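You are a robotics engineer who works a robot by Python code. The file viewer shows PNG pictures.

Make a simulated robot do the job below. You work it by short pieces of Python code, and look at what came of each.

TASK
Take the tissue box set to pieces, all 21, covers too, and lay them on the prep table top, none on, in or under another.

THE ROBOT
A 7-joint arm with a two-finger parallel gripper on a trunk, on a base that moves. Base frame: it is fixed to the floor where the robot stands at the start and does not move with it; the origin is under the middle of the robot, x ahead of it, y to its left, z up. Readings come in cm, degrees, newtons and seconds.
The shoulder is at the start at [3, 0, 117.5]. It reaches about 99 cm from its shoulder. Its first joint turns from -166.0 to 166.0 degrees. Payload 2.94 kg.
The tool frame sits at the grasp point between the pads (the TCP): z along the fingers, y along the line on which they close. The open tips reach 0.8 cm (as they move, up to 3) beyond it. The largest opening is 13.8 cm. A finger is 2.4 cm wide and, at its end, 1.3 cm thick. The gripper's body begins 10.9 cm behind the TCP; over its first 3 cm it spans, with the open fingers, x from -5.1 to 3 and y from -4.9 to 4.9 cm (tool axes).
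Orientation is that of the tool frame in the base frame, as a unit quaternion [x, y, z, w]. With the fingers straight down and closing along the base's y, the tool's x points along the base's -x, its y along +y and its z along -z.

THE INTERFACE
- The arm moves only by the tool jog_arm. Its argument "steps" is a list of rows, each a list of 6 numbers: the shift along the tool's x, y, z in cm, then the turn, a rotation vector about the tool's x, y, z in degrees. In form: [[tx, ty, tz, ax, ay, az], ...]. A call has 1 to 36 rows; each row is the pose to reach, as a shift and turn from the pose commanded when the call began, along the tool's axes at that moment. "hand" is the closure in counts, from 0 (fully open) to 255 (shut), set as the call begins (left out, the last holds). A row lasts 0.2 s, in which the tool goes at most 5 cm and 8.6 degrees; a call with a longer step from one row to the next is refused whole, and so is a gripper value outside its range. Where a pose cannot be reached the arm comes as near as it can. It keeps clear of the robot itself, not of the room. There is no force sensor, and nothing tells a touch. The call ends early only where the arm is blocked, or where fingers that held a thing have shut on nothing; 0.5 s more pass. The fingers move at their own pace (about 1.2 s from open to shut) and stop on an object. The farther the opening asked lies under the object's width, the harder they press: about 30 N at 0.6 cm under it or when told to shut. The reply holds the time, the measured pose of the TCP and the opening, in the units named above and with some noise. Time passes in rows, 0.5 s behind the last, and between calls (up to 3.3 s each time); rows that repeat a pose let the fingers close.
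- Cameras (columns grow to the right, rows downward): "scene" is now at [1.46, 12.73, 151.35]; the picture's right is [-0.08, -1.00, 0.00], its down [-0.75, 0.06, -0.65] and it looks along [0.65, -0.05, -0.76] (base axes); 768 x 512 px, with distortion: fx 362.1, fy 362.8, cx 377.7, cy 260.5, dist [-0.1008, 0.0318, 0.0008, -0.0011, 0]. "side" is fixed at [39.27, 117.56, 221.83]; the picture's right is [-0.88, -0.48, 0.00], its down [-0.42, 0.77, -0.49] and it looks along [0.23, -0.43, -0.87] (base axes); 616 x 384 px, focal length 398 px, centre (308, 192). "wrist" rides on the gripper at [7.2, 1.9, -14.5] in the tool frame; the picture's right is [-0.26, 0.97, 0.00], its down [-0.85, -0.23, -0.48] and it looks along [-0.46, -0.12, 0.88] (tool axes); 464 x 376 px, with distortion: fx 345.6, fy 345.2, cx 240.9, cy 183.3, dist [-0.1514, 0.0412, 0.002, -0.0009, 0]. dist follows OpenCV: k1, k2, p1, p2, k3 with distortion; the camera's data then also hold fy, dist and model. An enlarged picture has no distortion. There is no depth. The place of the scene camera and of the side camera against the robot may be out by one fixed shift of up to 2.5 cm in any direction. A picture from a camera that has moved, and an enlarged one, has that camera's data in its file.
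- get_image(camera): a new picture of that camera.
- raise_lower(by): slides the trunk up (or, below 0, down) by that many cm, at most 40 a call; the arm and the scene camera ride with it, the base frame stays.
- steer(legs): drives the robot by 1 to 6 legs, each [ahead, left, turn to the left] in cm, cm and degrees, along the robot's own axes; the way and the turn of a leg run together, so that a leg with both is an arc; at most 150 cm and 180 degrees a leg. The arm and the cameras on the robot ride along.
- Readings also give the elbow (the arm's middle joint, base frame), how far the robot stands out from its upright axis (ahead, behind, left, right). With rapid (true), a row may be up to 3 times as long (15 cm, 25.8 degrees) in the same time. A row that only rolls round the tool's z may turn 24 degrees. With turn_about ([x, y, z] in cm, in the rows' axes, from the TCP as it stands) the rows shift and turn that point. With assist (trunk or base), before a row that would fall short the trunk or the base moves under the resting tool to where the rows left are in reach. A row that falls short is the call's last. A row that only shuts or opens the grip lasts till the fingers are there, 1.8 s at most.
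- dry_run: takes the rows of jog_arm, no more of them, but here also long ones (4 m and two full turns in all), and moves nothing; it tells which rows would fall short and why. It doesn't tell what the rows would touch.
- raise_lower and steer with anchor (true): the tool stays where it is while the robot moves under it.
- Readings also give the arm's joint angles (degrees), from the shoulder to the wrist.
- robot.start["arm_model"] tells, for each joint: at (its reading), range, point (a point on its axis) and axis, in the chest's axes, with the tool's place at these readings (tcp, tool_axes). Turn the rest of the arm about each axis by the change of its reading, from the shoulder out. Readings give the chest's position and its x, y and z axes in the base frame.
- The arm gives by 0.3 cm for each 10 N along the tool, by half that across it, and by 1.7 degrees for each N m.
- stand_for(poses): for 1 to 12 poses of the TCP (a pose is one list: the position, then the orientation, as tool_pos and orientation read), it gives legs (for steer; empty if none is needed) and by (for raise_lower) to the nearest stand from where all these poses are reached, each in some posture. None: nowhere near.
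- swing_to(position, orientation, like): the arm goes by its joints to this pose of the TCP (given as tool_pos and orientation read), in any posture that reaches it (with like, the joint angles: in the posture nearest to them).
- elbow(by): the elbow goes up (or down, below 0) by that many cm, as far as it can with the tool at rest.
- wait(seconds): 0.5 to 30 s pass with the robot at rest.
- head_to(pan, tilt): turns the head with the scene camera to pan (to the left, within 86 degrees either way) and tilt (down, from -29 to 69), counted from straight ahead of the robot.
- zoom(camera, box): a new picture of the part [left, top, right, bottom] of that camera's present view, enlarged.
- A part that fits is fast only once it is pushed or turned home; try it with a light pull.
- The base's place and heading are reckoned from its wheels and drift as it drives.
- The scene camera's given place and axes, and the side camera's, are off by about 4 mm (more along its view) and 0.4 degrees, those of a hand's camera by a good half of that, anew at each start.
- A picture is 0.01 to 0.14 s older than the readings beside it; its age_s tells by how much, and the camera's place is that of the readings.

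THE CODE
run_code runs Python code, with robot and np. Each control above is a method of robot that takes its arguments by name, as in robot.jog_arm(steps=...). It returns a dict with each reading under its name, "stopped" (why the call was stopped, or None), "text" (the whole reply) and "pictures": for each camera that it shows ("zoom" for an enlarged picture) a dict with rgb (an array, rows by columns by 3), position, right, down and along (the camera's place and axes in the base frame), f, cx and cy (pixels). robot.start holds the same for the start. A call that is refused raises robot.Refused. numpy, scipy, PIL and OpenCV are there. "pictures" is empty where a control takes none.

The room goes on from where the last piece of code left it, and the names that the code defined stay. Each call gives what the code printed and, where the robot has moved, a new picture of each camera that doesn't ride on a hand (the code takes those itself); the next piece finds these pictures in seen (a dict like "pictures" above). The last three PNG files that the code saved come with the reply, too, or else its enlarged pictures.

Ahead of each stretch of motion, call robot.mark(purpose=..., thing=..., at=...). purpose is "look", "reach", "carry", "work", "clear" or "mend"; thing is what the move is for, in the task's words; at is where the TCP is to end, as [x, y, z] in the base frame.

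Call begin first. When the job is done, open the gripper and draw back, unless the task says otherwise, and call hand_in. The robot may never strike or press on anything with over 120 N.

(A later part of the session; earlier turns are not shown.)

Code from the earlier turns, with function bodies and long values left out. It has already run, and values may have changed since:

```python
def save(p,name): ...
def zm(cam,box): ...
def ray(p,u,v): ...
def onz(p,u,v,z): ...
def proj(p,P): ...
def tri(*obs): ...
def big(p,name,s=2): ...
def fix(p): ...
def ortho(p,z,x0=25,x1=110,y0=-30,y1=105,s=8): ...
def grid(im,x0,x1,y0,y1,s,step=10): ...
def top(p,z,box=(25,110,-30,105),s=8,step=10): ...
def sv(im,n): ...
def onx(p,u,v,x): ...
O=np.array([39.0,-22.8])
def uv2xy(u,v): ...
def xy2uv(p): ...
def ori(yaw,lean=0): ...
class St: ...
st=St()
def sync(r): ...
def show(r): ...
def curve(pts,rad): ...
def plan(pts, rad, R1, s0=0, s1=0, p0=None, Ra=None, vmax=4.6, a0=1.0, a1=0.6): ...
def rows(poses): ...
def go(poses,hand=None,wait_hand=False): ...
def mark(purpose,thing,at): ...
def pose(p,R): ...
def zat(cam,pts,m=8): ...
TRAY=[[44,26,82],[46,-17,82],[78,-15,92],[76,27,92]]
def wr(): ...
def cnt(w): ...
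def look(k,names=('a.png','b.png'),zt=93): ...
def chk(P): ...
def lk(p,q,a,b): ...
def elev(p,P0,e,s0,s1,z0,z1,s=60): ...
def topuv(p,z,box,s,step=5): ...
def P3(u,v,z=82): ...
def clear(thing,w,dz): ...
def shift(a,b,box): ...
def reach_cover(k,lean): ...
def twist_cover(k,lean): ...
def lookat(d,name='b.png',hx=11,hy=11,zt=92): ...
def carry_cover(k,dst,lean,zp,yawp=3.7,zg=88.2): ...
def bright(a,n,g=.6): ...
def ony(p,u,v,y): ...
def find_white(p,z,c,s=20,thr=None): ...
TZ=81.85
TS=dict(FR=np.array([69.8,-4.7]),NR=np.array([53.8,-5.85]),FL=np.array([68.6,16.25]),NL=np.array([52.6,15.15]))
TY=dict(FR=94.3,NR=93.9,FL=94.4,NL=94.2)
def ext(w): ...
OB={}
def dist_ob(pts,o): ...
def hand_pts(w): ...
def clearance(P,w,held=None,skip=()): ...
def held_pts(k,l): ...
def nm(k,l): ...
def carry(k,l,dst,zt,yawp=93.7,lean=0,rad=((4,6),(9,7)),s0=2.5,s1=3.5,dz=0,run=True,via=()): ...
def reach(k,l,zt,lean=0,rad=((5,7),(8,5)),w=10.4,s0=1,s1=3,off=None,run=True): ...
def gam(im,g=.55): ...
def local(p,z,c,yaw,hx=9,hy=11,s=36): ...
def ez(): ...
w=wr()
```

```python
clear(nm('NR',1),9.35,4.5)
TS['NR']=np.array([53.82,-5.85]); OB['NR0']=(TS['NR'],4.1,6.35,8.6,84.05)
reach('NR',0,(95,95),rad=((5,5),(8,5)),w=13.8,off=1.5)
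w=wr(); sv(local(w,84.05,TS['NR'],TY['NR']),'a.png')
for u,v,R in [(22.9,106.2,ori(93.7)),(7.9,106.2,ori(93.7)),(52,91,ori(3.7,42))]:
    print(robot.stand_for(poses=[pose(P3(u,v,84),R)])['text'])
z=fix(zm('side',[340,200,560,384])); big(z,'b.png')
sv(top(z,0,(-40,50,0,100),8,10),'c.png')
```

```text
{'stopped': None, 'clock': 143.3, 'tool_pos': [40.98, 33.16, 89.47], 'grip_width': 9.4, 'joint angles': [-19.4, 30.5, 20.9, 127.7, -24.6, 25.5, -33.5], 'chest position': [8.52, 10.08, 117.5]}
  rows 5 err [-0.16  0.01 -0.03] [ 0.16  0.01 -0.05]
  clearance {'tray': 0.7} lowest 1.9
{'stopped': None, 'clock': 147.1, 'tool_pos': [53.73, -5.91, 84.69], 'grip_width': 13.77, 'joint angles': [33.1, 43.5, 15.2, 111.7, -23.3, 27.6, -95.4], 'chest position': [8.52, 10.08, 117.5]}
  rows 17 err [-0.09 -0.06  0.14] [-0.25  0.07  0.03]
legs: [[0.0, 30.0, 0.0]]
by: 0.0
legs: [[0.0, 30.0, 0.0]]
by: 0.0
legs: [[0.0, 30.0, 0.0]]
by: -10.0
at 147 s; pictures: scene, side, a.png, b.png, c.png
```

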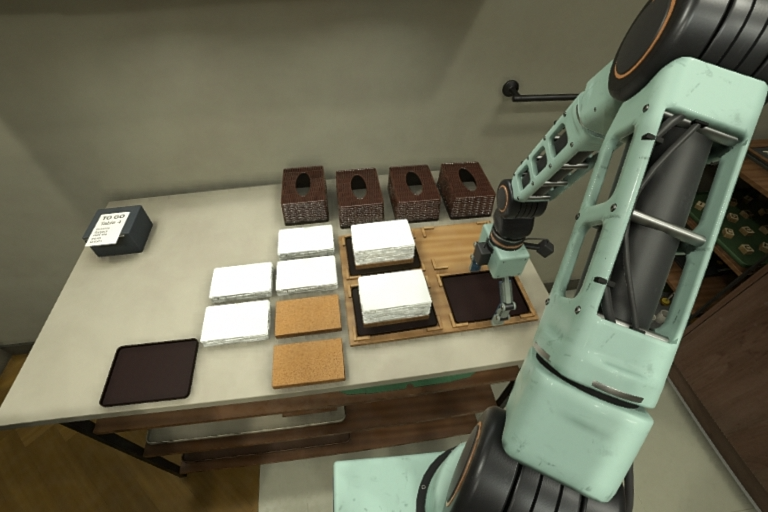

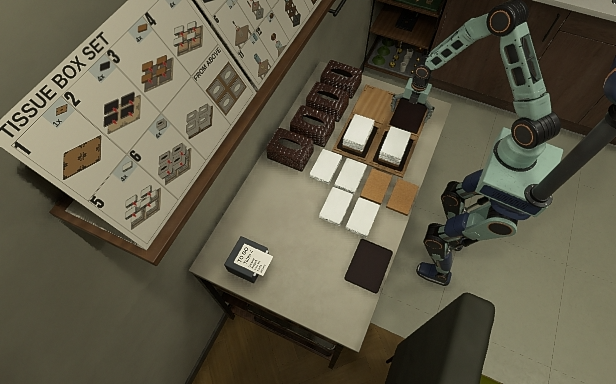

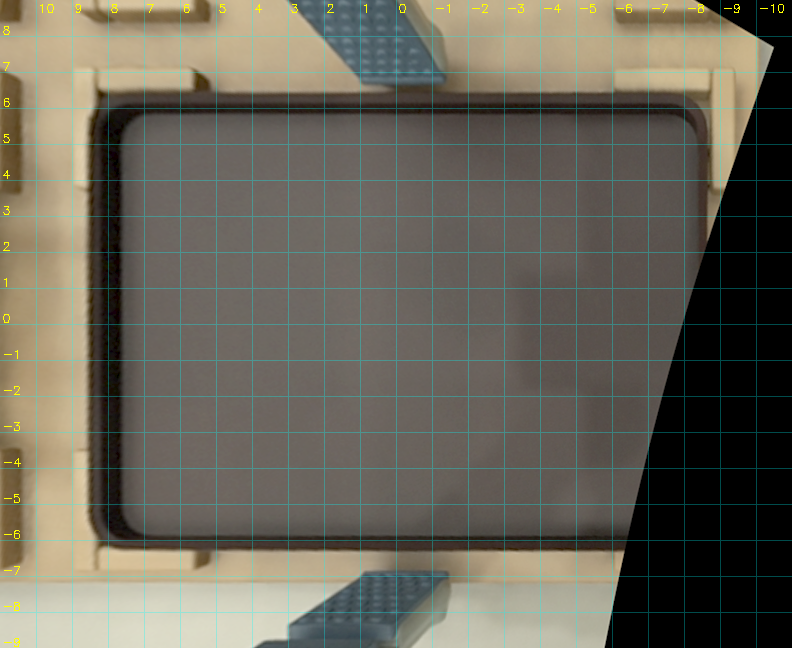

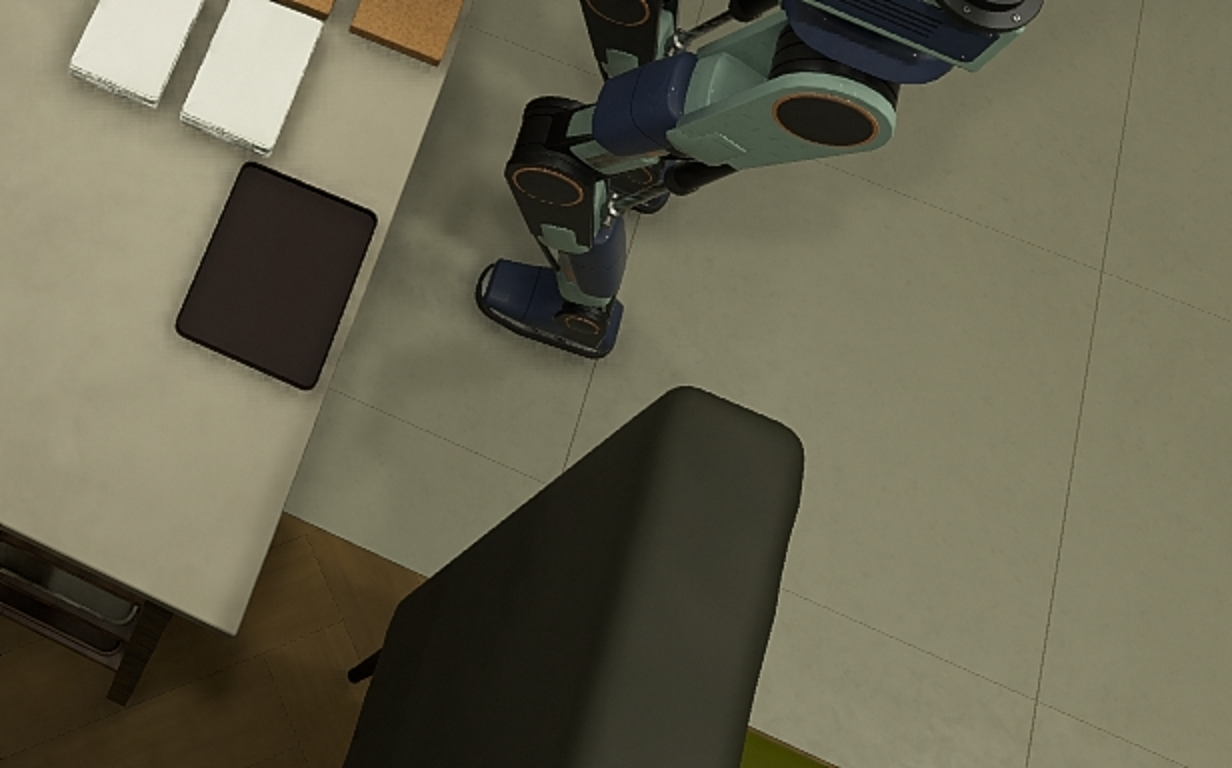

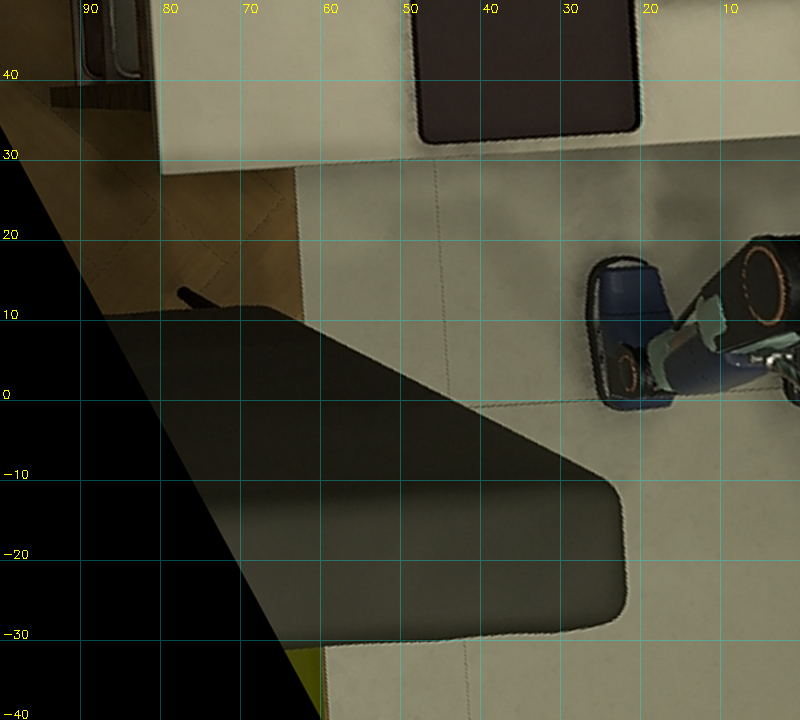

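```python
HP=held_pts('NR',0); OFF=st.r['tool_pos'][2]-83.05
ref=fix(robot.get_image(camera='scene')['pictures']['scene']); refz=zat('scene',[P3(0,45),P3(0,116),P3(65,116),P3(65,45)],2)
mark('carry',nm('NR',0),P3(7.9,106.3,TZ+OFF))
go(plan([[*TS['NR'],94.5]],[],st.R,a0=.8,a1=1.2),hand=cnt(11.5),wait_hand=True)
assert st.r['grip_width']>12.4
r=robot.steer(legs=[[-0.3,25,0]]); print(r['text']); sync(r)
newz=zat('scene',[P3(0,45),P3(0,116),P3(65,116),P3(65,45)],2)
box=(-4,68,44,120)
sv(np.hstack([topuv(refz,TZ,box,10),topuv(newz,TZ,box,10)]),'a.png'); big(wr(),'b.png')
```

```text
{'stopped': None, 'clock': 149.5, 'tool_pos': [53.61, -5.72, 94.64], 'grip_width': 12.76, 'joint angles': [38.2, 31.2, 21.6, 112.3, -17.7, 39.6, -99.8], 'chest position': [8.52, 10.07, 117.5]}
  rows 8 err [-0.21  0.13  0.14] [-0.25  0.07  0.03]
clock: 152.2
tool_pos: [53.49, 20.01, 94.39]
orientation: [0.733, -0.681, 0.001, 0.002]
grip_width: 12.76
joint angles: [38.1, 31.3, 21.5, 112.3, -17.8, 39.5, -99.8]
elbow: [28.72, 23.71, 146.64]
trunk travel left (down, up): [-39.5, 5.8]
robot x, y, heading: [8.25, 35.63, 0.0]
stands out: [54.0, 28.3, 28.3, 28.3]
chest position: [8.35, 35.81, 117.56]
chest axes: [[1.0, 0.0012, 0.0], [-0.0012, 1.0, -0.0002], [0.0, 0.0002, 1.0]]
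head pan, tilt: [-4.6, 49.1]
at 152 s; pictures: scene, side, a.png, b.png
```

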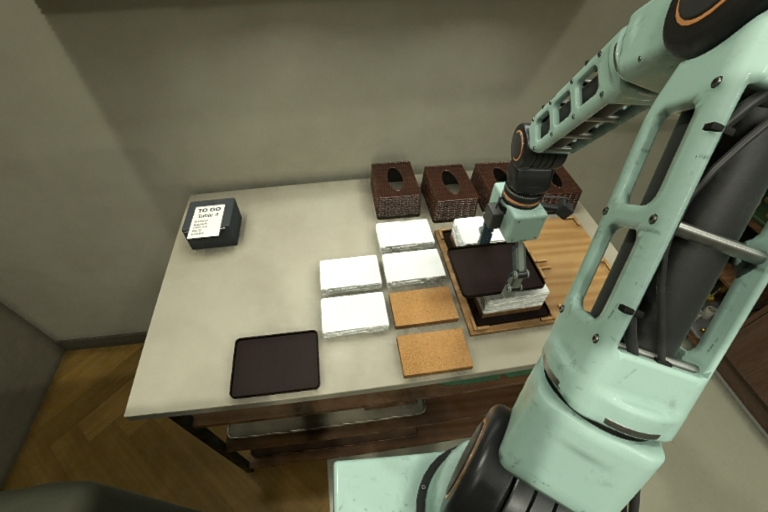

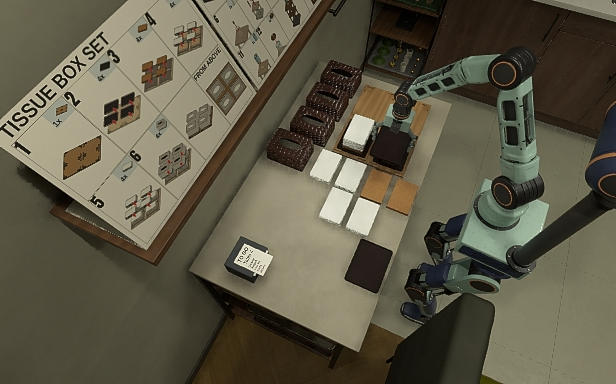

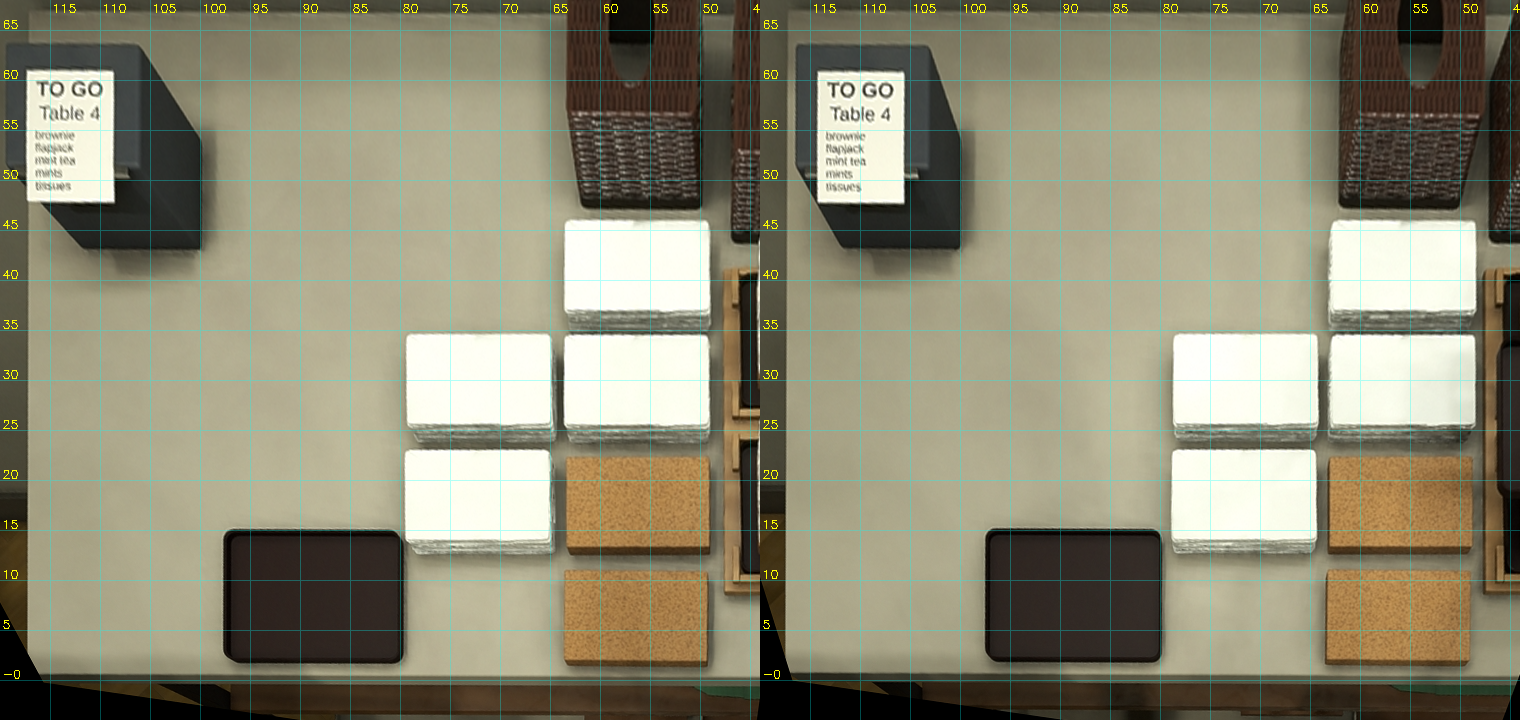

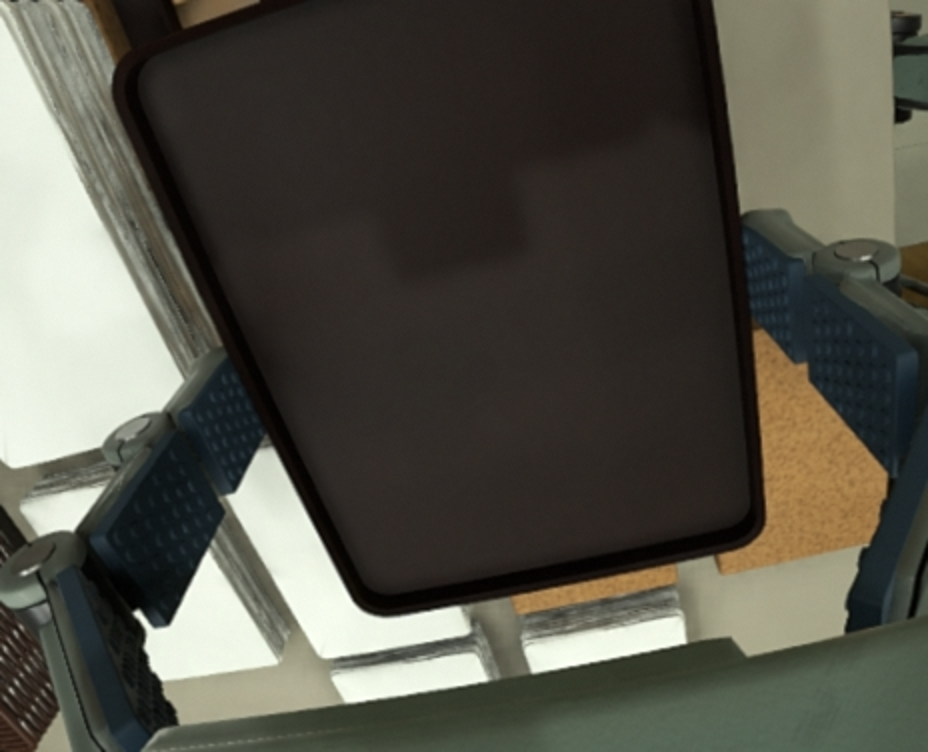

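```python
d=uv2xy(7.95,106.4)
P=plan([[*d,92.5],[*d,TZ+OFF-.08]],[(14,6)],ori(93.7),0,3,a0=1,a1=.5); chk(P)
clearance(P,12.7,HP,skip=['NR0'])
go(P)
o=OB.pop('NR0'); OB['putNR0']=(d,3.7,o[2],o[3],TZ+1)
lookat(d,hy=14);
zs=zat('scene',TRAY)
sv(np.hstack([local(zs,89.8,TS['FL'],TY['FL']),local(zs,89.8,TS['NL'],TY['NL'])]),'a.png')
```

```text
clearance {'putFR0': 1.5} lowest 0.06
{'stopped': None, 'clock': 157.0, 'tool_pos': [40.09, 83.91, 83.56], 'grip_width': 12.76, 'joint angles': [-45.9, 56.2, 19.5, 86.4, -24.6, 41.6, -17.6], 'chest position': [8.35, 35.76, 117.56]}
  rows 23 err [0.02 0.02 0.15] [ 0.08  0.08 -0.05]
at 157 s; pictures: scene, side, b.png, a.png
```

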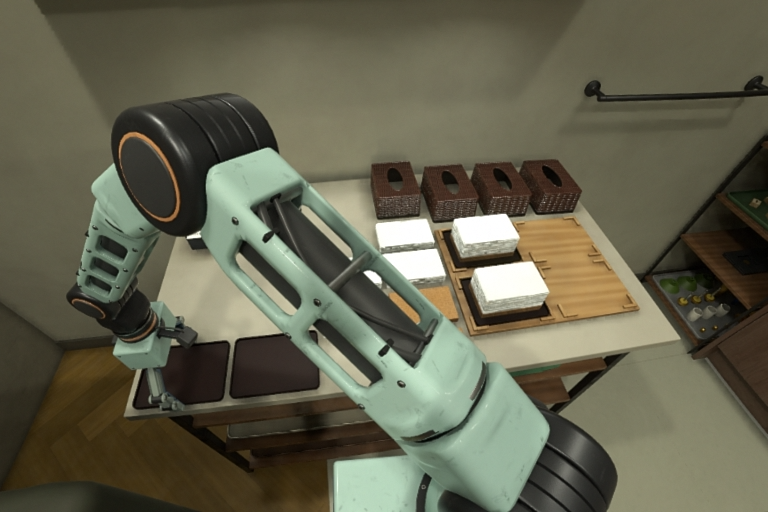

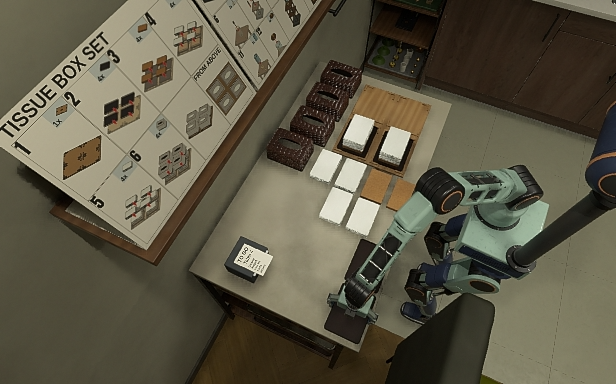

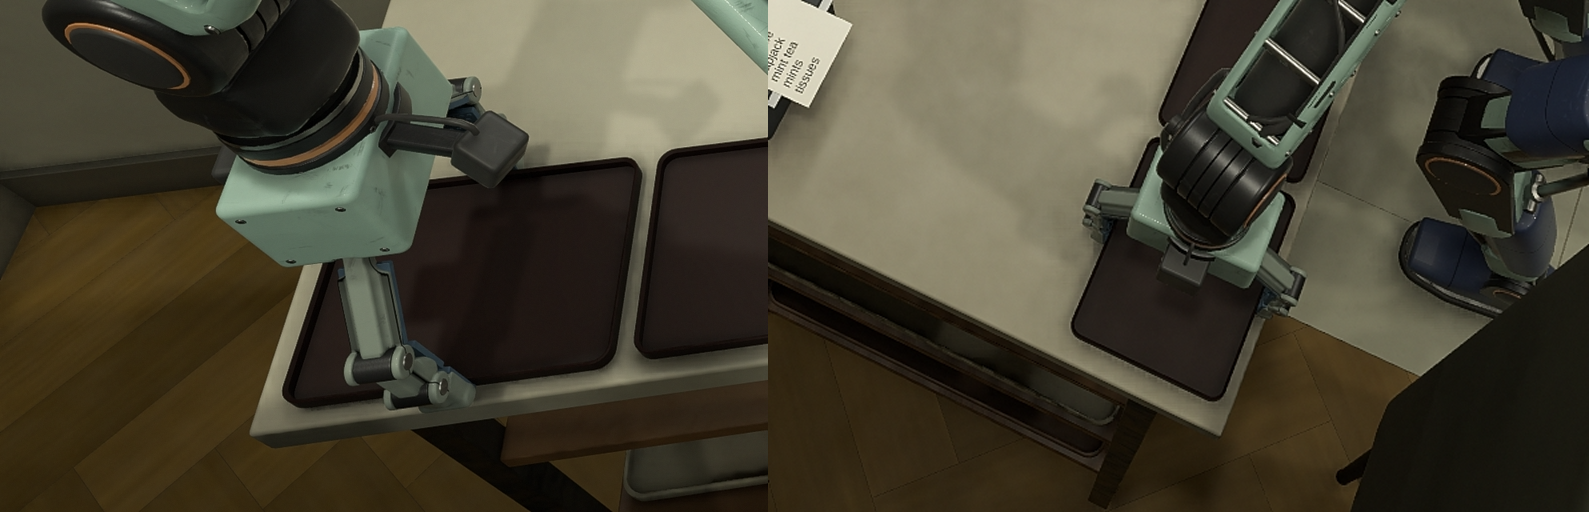

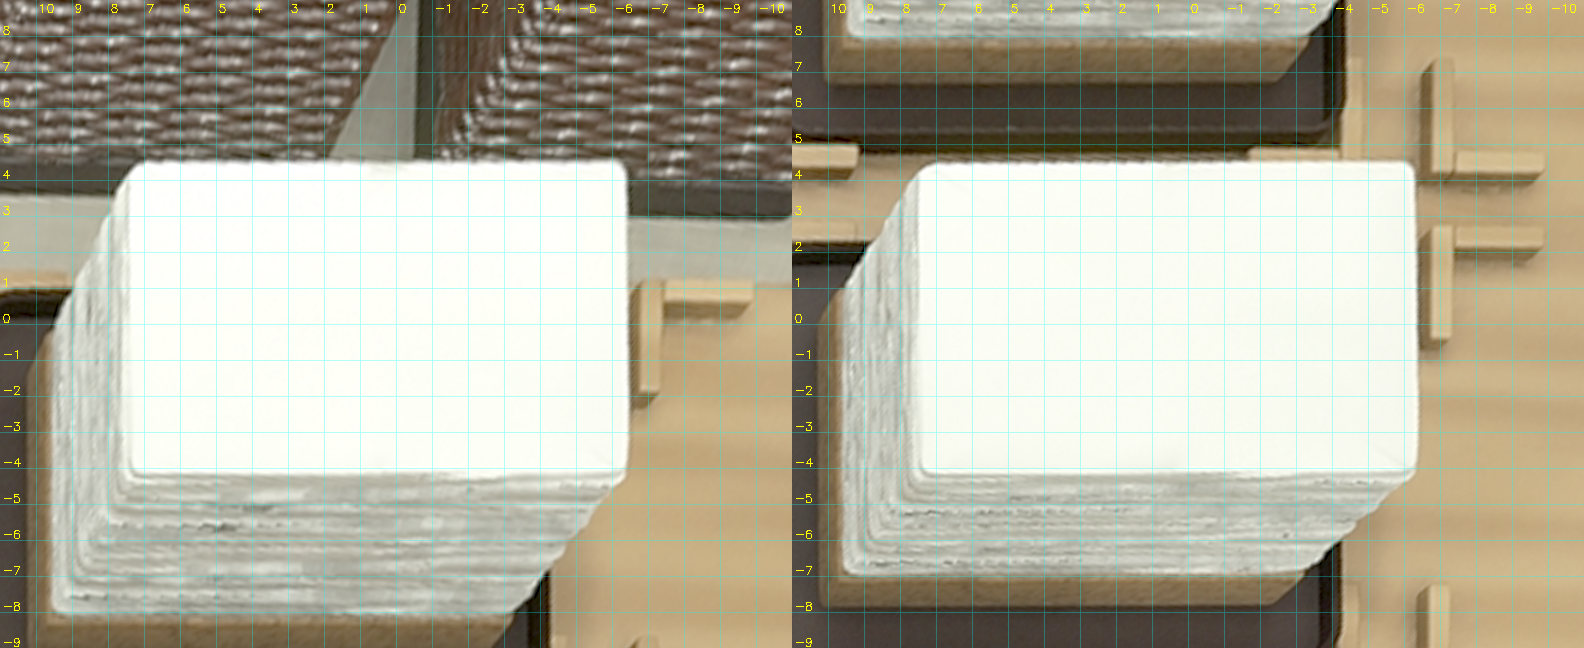

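```python
dd=np.array([0.05,0.17]); O=O+dd
for k in TS: TS[k]=TS[k]+dd
for n,o in OB.items():
    if n!='putNR0': OB[n]=(o[0]+dd,*o[1:])
clear(nm('NR',0),13.4,4)
reach('FL',3,(93,96.5),rad=((5,12),(12,4)))
w=wr(); sv(local(w,89.8,TS['FL'],TY['FL']),'a.png')
carry('FL',3,(38.9,70.85),(91.5,90),rad=((3,5),(10,5)),dz=ez()-.03)
lookat(uv2xy(38.9,68),hy=14);
```

```text
{'stopped': None, 'clock': 159.4, 'tool_pos': [40.09, 83.89, 87.69], 'grip_width': 13.49, 'joint angles': [-44.9, 51.9, 21.0, 87.1, -23.2, 45.3, -18.6], 'chest position': [8.35, 35.76, 117.56]}
  rows 5 err [ 0.02 -0.    0.28] [ 0.08 -0.08 -0.05]
  clearance {'FL2': 1.34} lowest 3.58
{'stopped': None, 'clock': 164.4, 'tool_pos': [68.86, 16.4, 90.66], 'grip_width': 10.35, 'joint angles': [30.3, 54.6, 19.9, 74.7, -20.1, 54.2, -100.5], 'chest position': [8.29, 35.69, 117.47]}
  rows 23 err [ 0.21 -0.02  0.06] [-0.16 -0.01 -0.27]
  clearance {'putFR3': 1.35, 'putNR3': 1.15} lowest 0.03
{'stopped': None, 'clock': 168.7, 'tool_pos': [73.45, 50.63, 85.25], 'grip_width': 8.81, 'joint angles': [-3.8, 64.7, 18.7, 63.6, -20.9, 54.7, -69.2], 'chest position': [8.29, 35.69, 117.48]}
  rows 18 err [0.15 0.05 0.17] [-0.07 -0.25 -0.14]
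at 169 s; pictures: scene, side, a.png, b.png
```

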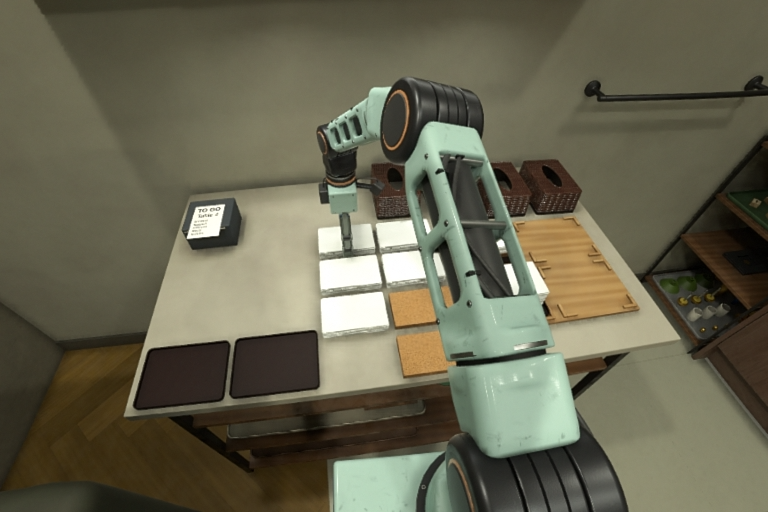

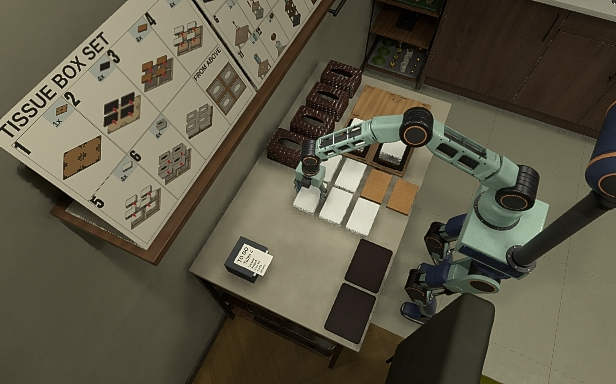

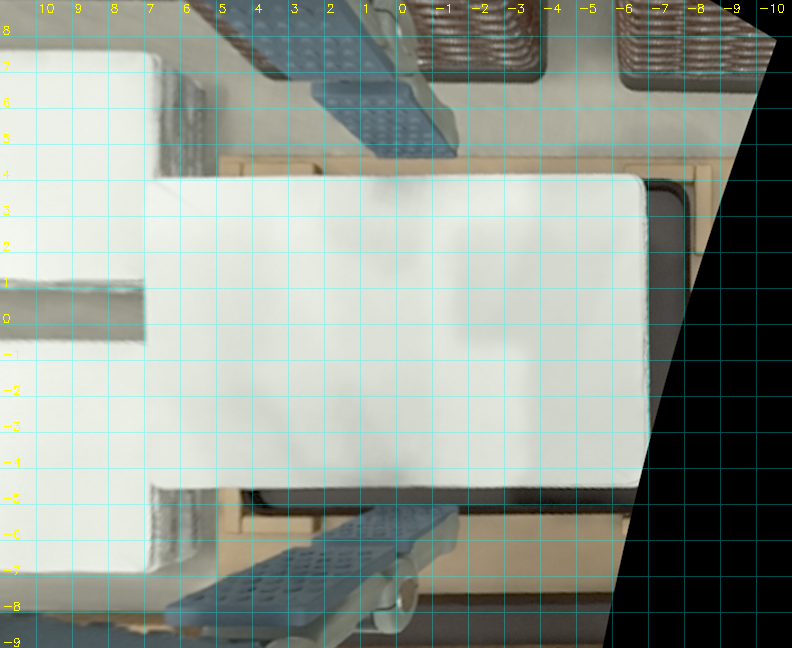

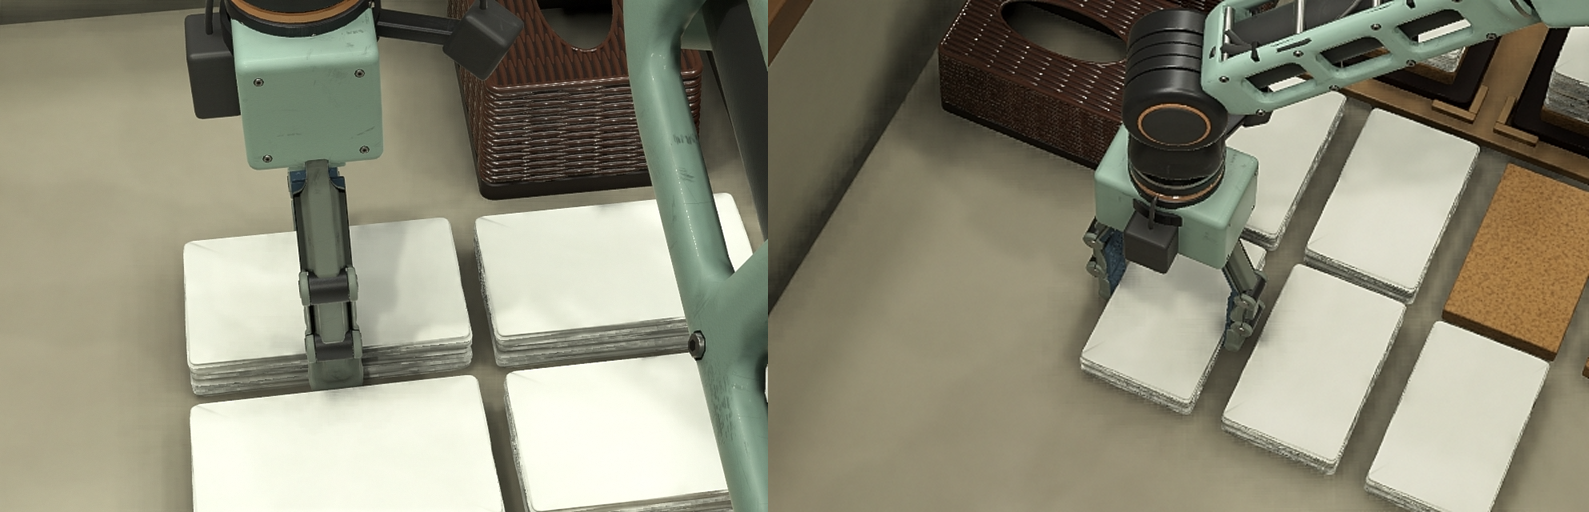

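```python
for k in('FL','NL'): TS[k]=TS[k]-[.17,0]
clear(nm('FL',3),9.35,4.5)
reach('FL',2,(94,94),lean=25,rad=((4,8),(10,4)),s0=1,s1=3)
w=wr(); sv(local(w,87.4,TS['FL'],TY['FL']),'b.png'); p,q=look('FL')
carry('FL',2,(52,69.4),(93,93),yawp=3.7,lean=25,rad=((4,6),(5,4)),s0=6,s1=8.5,run=False)
z=zat('scene',[P3(42,58),P3(65,58),P3(65,102),P3(42,102,90)],2); z2=zat('side',[P3(42,58),P3(65,58),P3(65,102),P3(42,102,90)],2)
sv(np.vstack([topuv(z,TZ,(40,66,55,105),20),topuv(z2,TZ,(40,66,55,105),20)]),'c.png')
```

```text
{'stopped': None, 'clock': 170.3, 'tool_pos': [73.44, 50.52, 89.84], 'grip_width': 9.38, 'joint angles': [-3.3, 60.2, 19.5, 64.5, -20.0, 58.1, -69.5], 'chest position': [8.28, 35.69, 117.47]}
  rows 5 err [ 0.14 -0.06  0.26] [-0.15 -0.33 -0.14]
  clearance {'FL1': 1.03, 'FL0': 1.72} lowest 3.92
{'stopped': None, 'clock': 173.7, 'tool_pos': [68.6, 16.08, 88.32], 'grip_width': 10.41, 'joint angles': [41.4, 70.1, 30.1, 55.1, -7.4, 71.7, -117.9], 'chest position': [8.29, 35.69, 117.47]}
  rows 15 err [ 0.09 -0.01  0.06] [-0.15 -0.    0.08]
  clearance {'cover3': 1.0} lowest 0.0
at 174 s; pictures: scene, side, b.png, a.png, c.png
```

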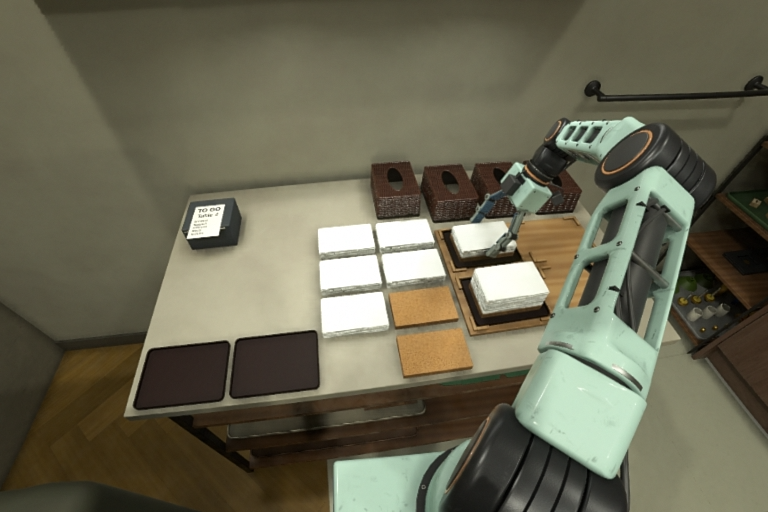

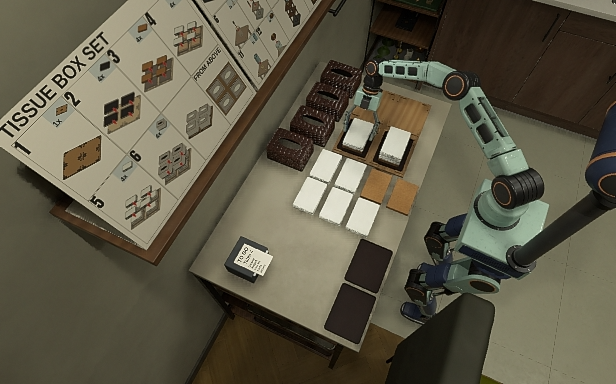

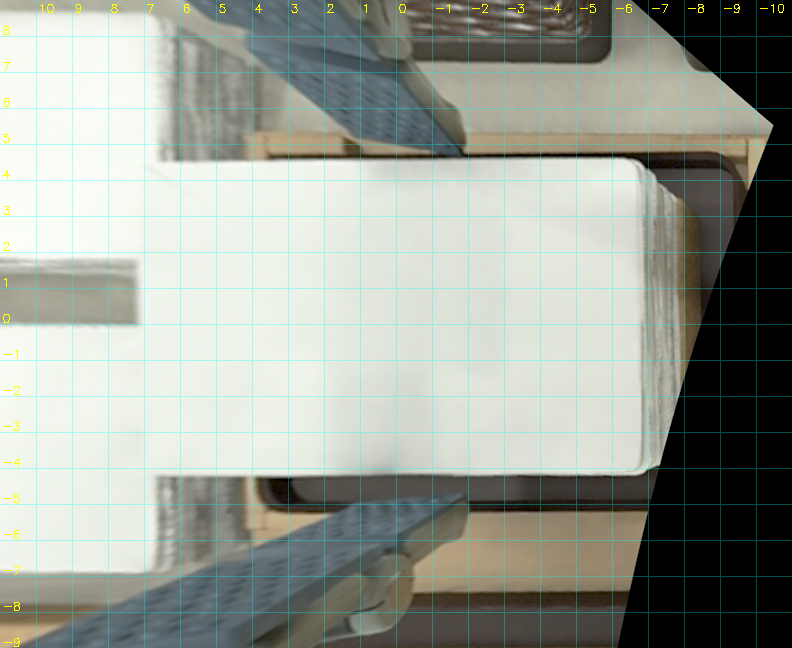

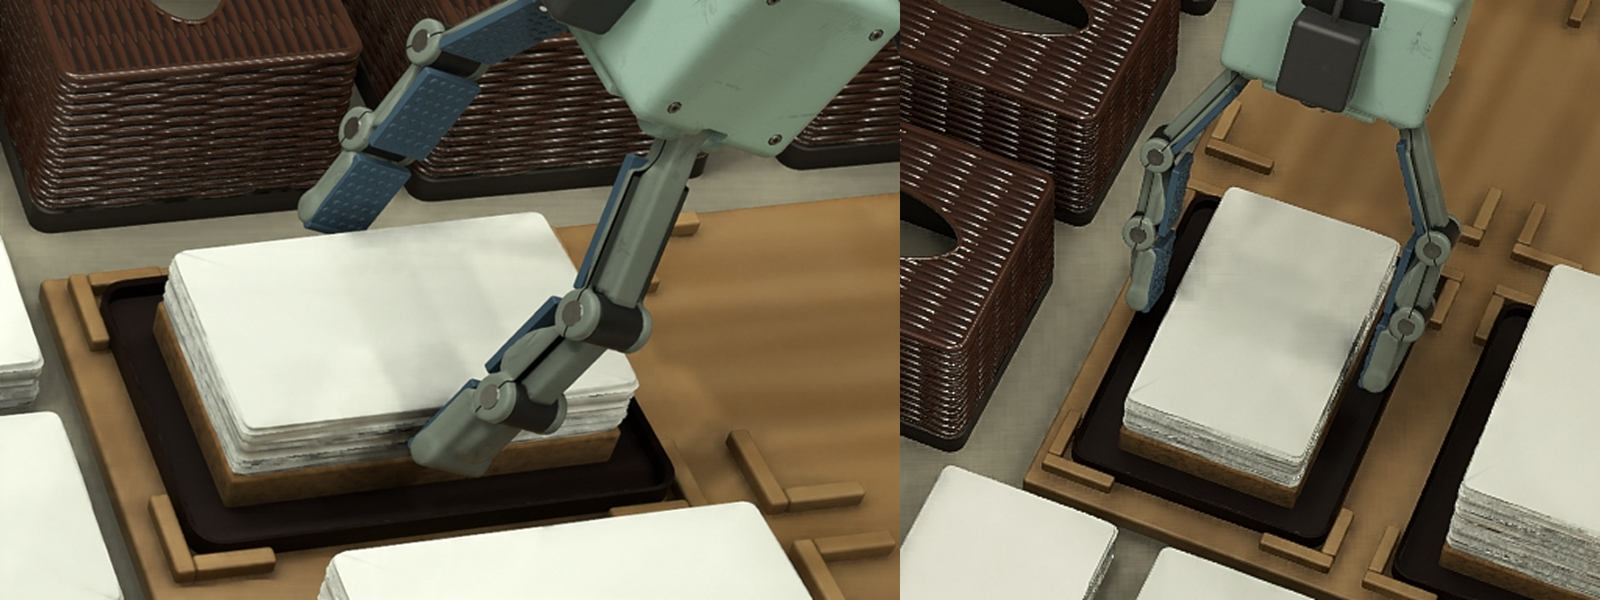

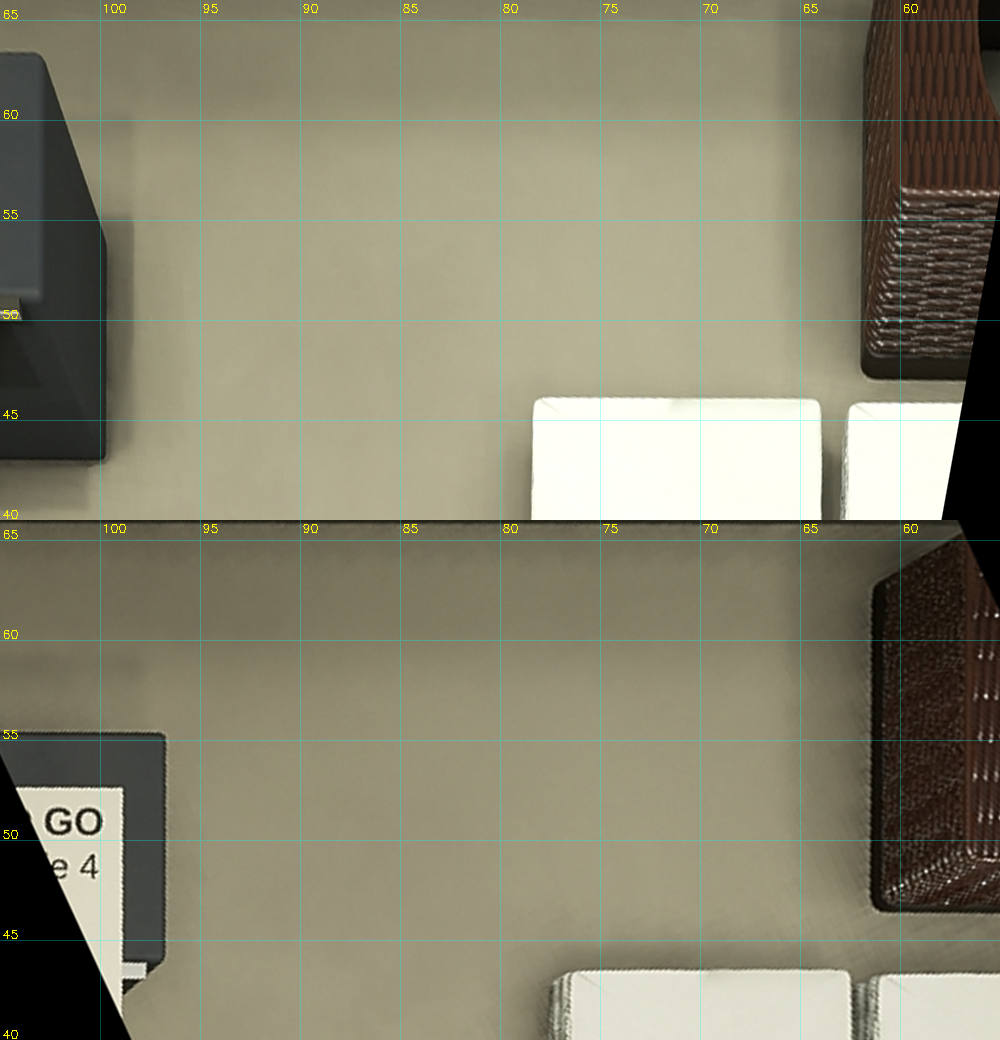

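```python
carry('FL',2,(52,69.25),(92.5,92.5),yawp=3.7,lean=25,rad=((4,6),(5,4)),s0=6,s1=8.5,dz=ez()-.03)
lookat(uv2xy(52,68),hy=14); big(wr(),'a.png')
```

```text
clearance {'cover3': 0.85} lowest 0.03
{'stopped': None, 'clock': 179.2, 'tool_pos': [86.67, 49.72, 85.32], 'grip_width': 8.79, 'joint angles': [-15.7, 68.4, -8.3, 57.7, 6.5, 29.4, 5.8], 'chest position': [8.29, 35.7, 117.47]}
  rows 23 err [ 0.2  -0.11  0.18] [-0.01 -0.07  0.05]
at 179 s; pictures: scene, side, b.png, a.png
```

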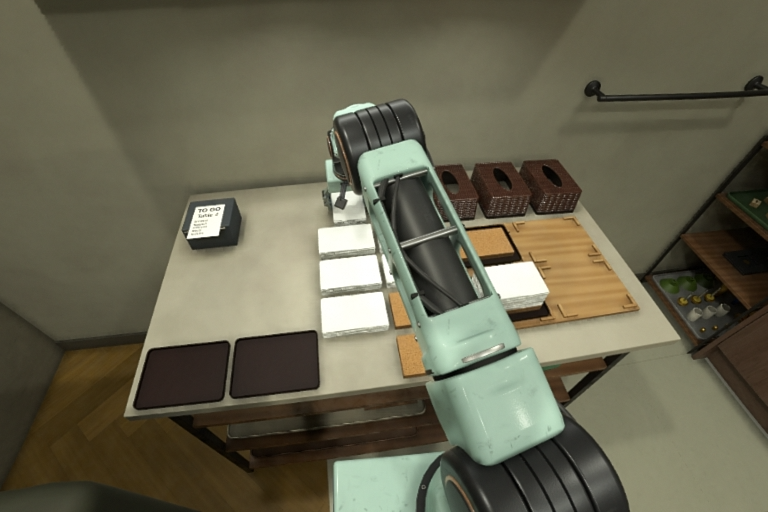

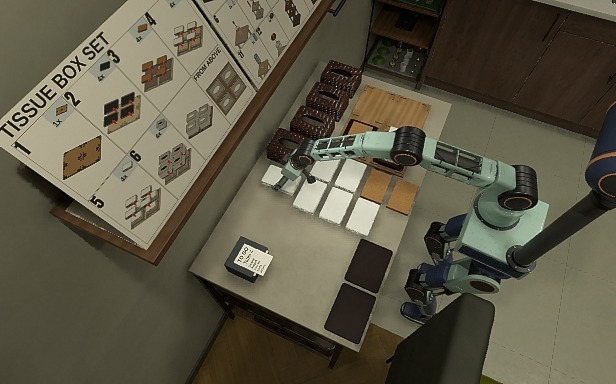

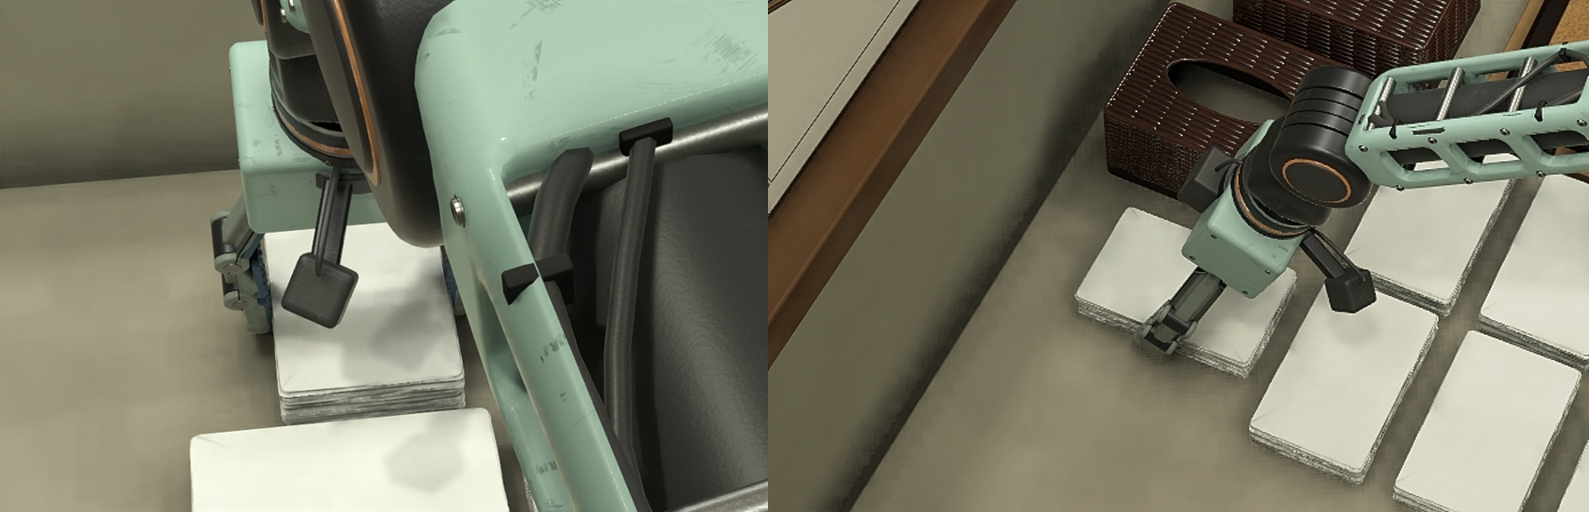

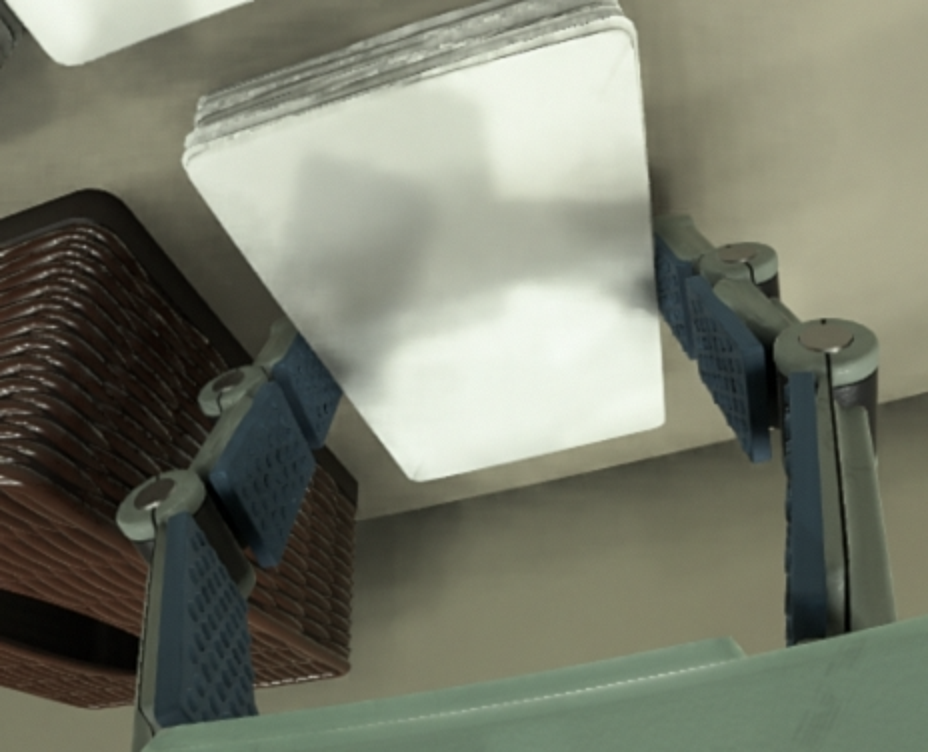

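```python
st.p=st.p+[.12,-.04,.14]
for k in('FL','NL'): TS[k]=TS[k]+[.1,0]
clear(nm('FL',2),9.35,8.5)
reach('NL',3,(96,97),lean=30,rad=((2,6),(12,4)),s0=1,s1=3)
w=wr(); sv(local(w,89.8,TS['NL'],TY['NL']),'a.png')
carry('NL',3,(52,80.2),(91.5,90),yawp=3.7,lean=30,rad=((3,6),(10,4.5)),s0=3,s1=7,dz=ez()-.03)
lookat(uv2xy(52,78),hy=14); big(wr(),'c.png')
```

```text
{'stopped': None, 'clock': 181.1, 'tool_pos': [86.5, 49.69, 93.84], 'grip_width': 9.4, 'joint angles': [-15.9, 60.0, -8.7, 59.7, 5.9, 35.7, 5.6], 'chest position': [8.29, 35.69, 117.47]}
  rows 6 err [-0.09 -0.1   0.06] [-0.01 -0.07  0.05]
  clearance {'NL2': 1.08} lowest 6.3
{'stopped': None, 'clock': 185.2, 'tool_pos': [52.35, 14.85, 90.61], 'grip_width': 10.38, 'joint angles': [66.6, 56.6, 40.0, 91.5, -11.0, 60.9, -122.5], 'chest position': [8.29, 35.7, 117.47]}
  rows 19 err [-0.27  0.02 -0.04] [ 0.11 -0.32 -0.18]
  clearance {'putFL2': 0.95} lowest -0.07
{'stopped': None, 'clock': 190.7, 'tool_pos': [85.72, 60.74, 85.22], 'grip_width': 8.81, 'joint angles': [-31.5, 72.1, -22.1, 55.6, 19.5, 26.4, 10.5], 'chest position': [8.29, 35.7, 117.47]}
  rows 24 err [-0.05 -0.02  0.19] [ 0.24 -0.04  0.28]
at 191 s; pictures: scene, side, a.png, b.png, c.png
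```

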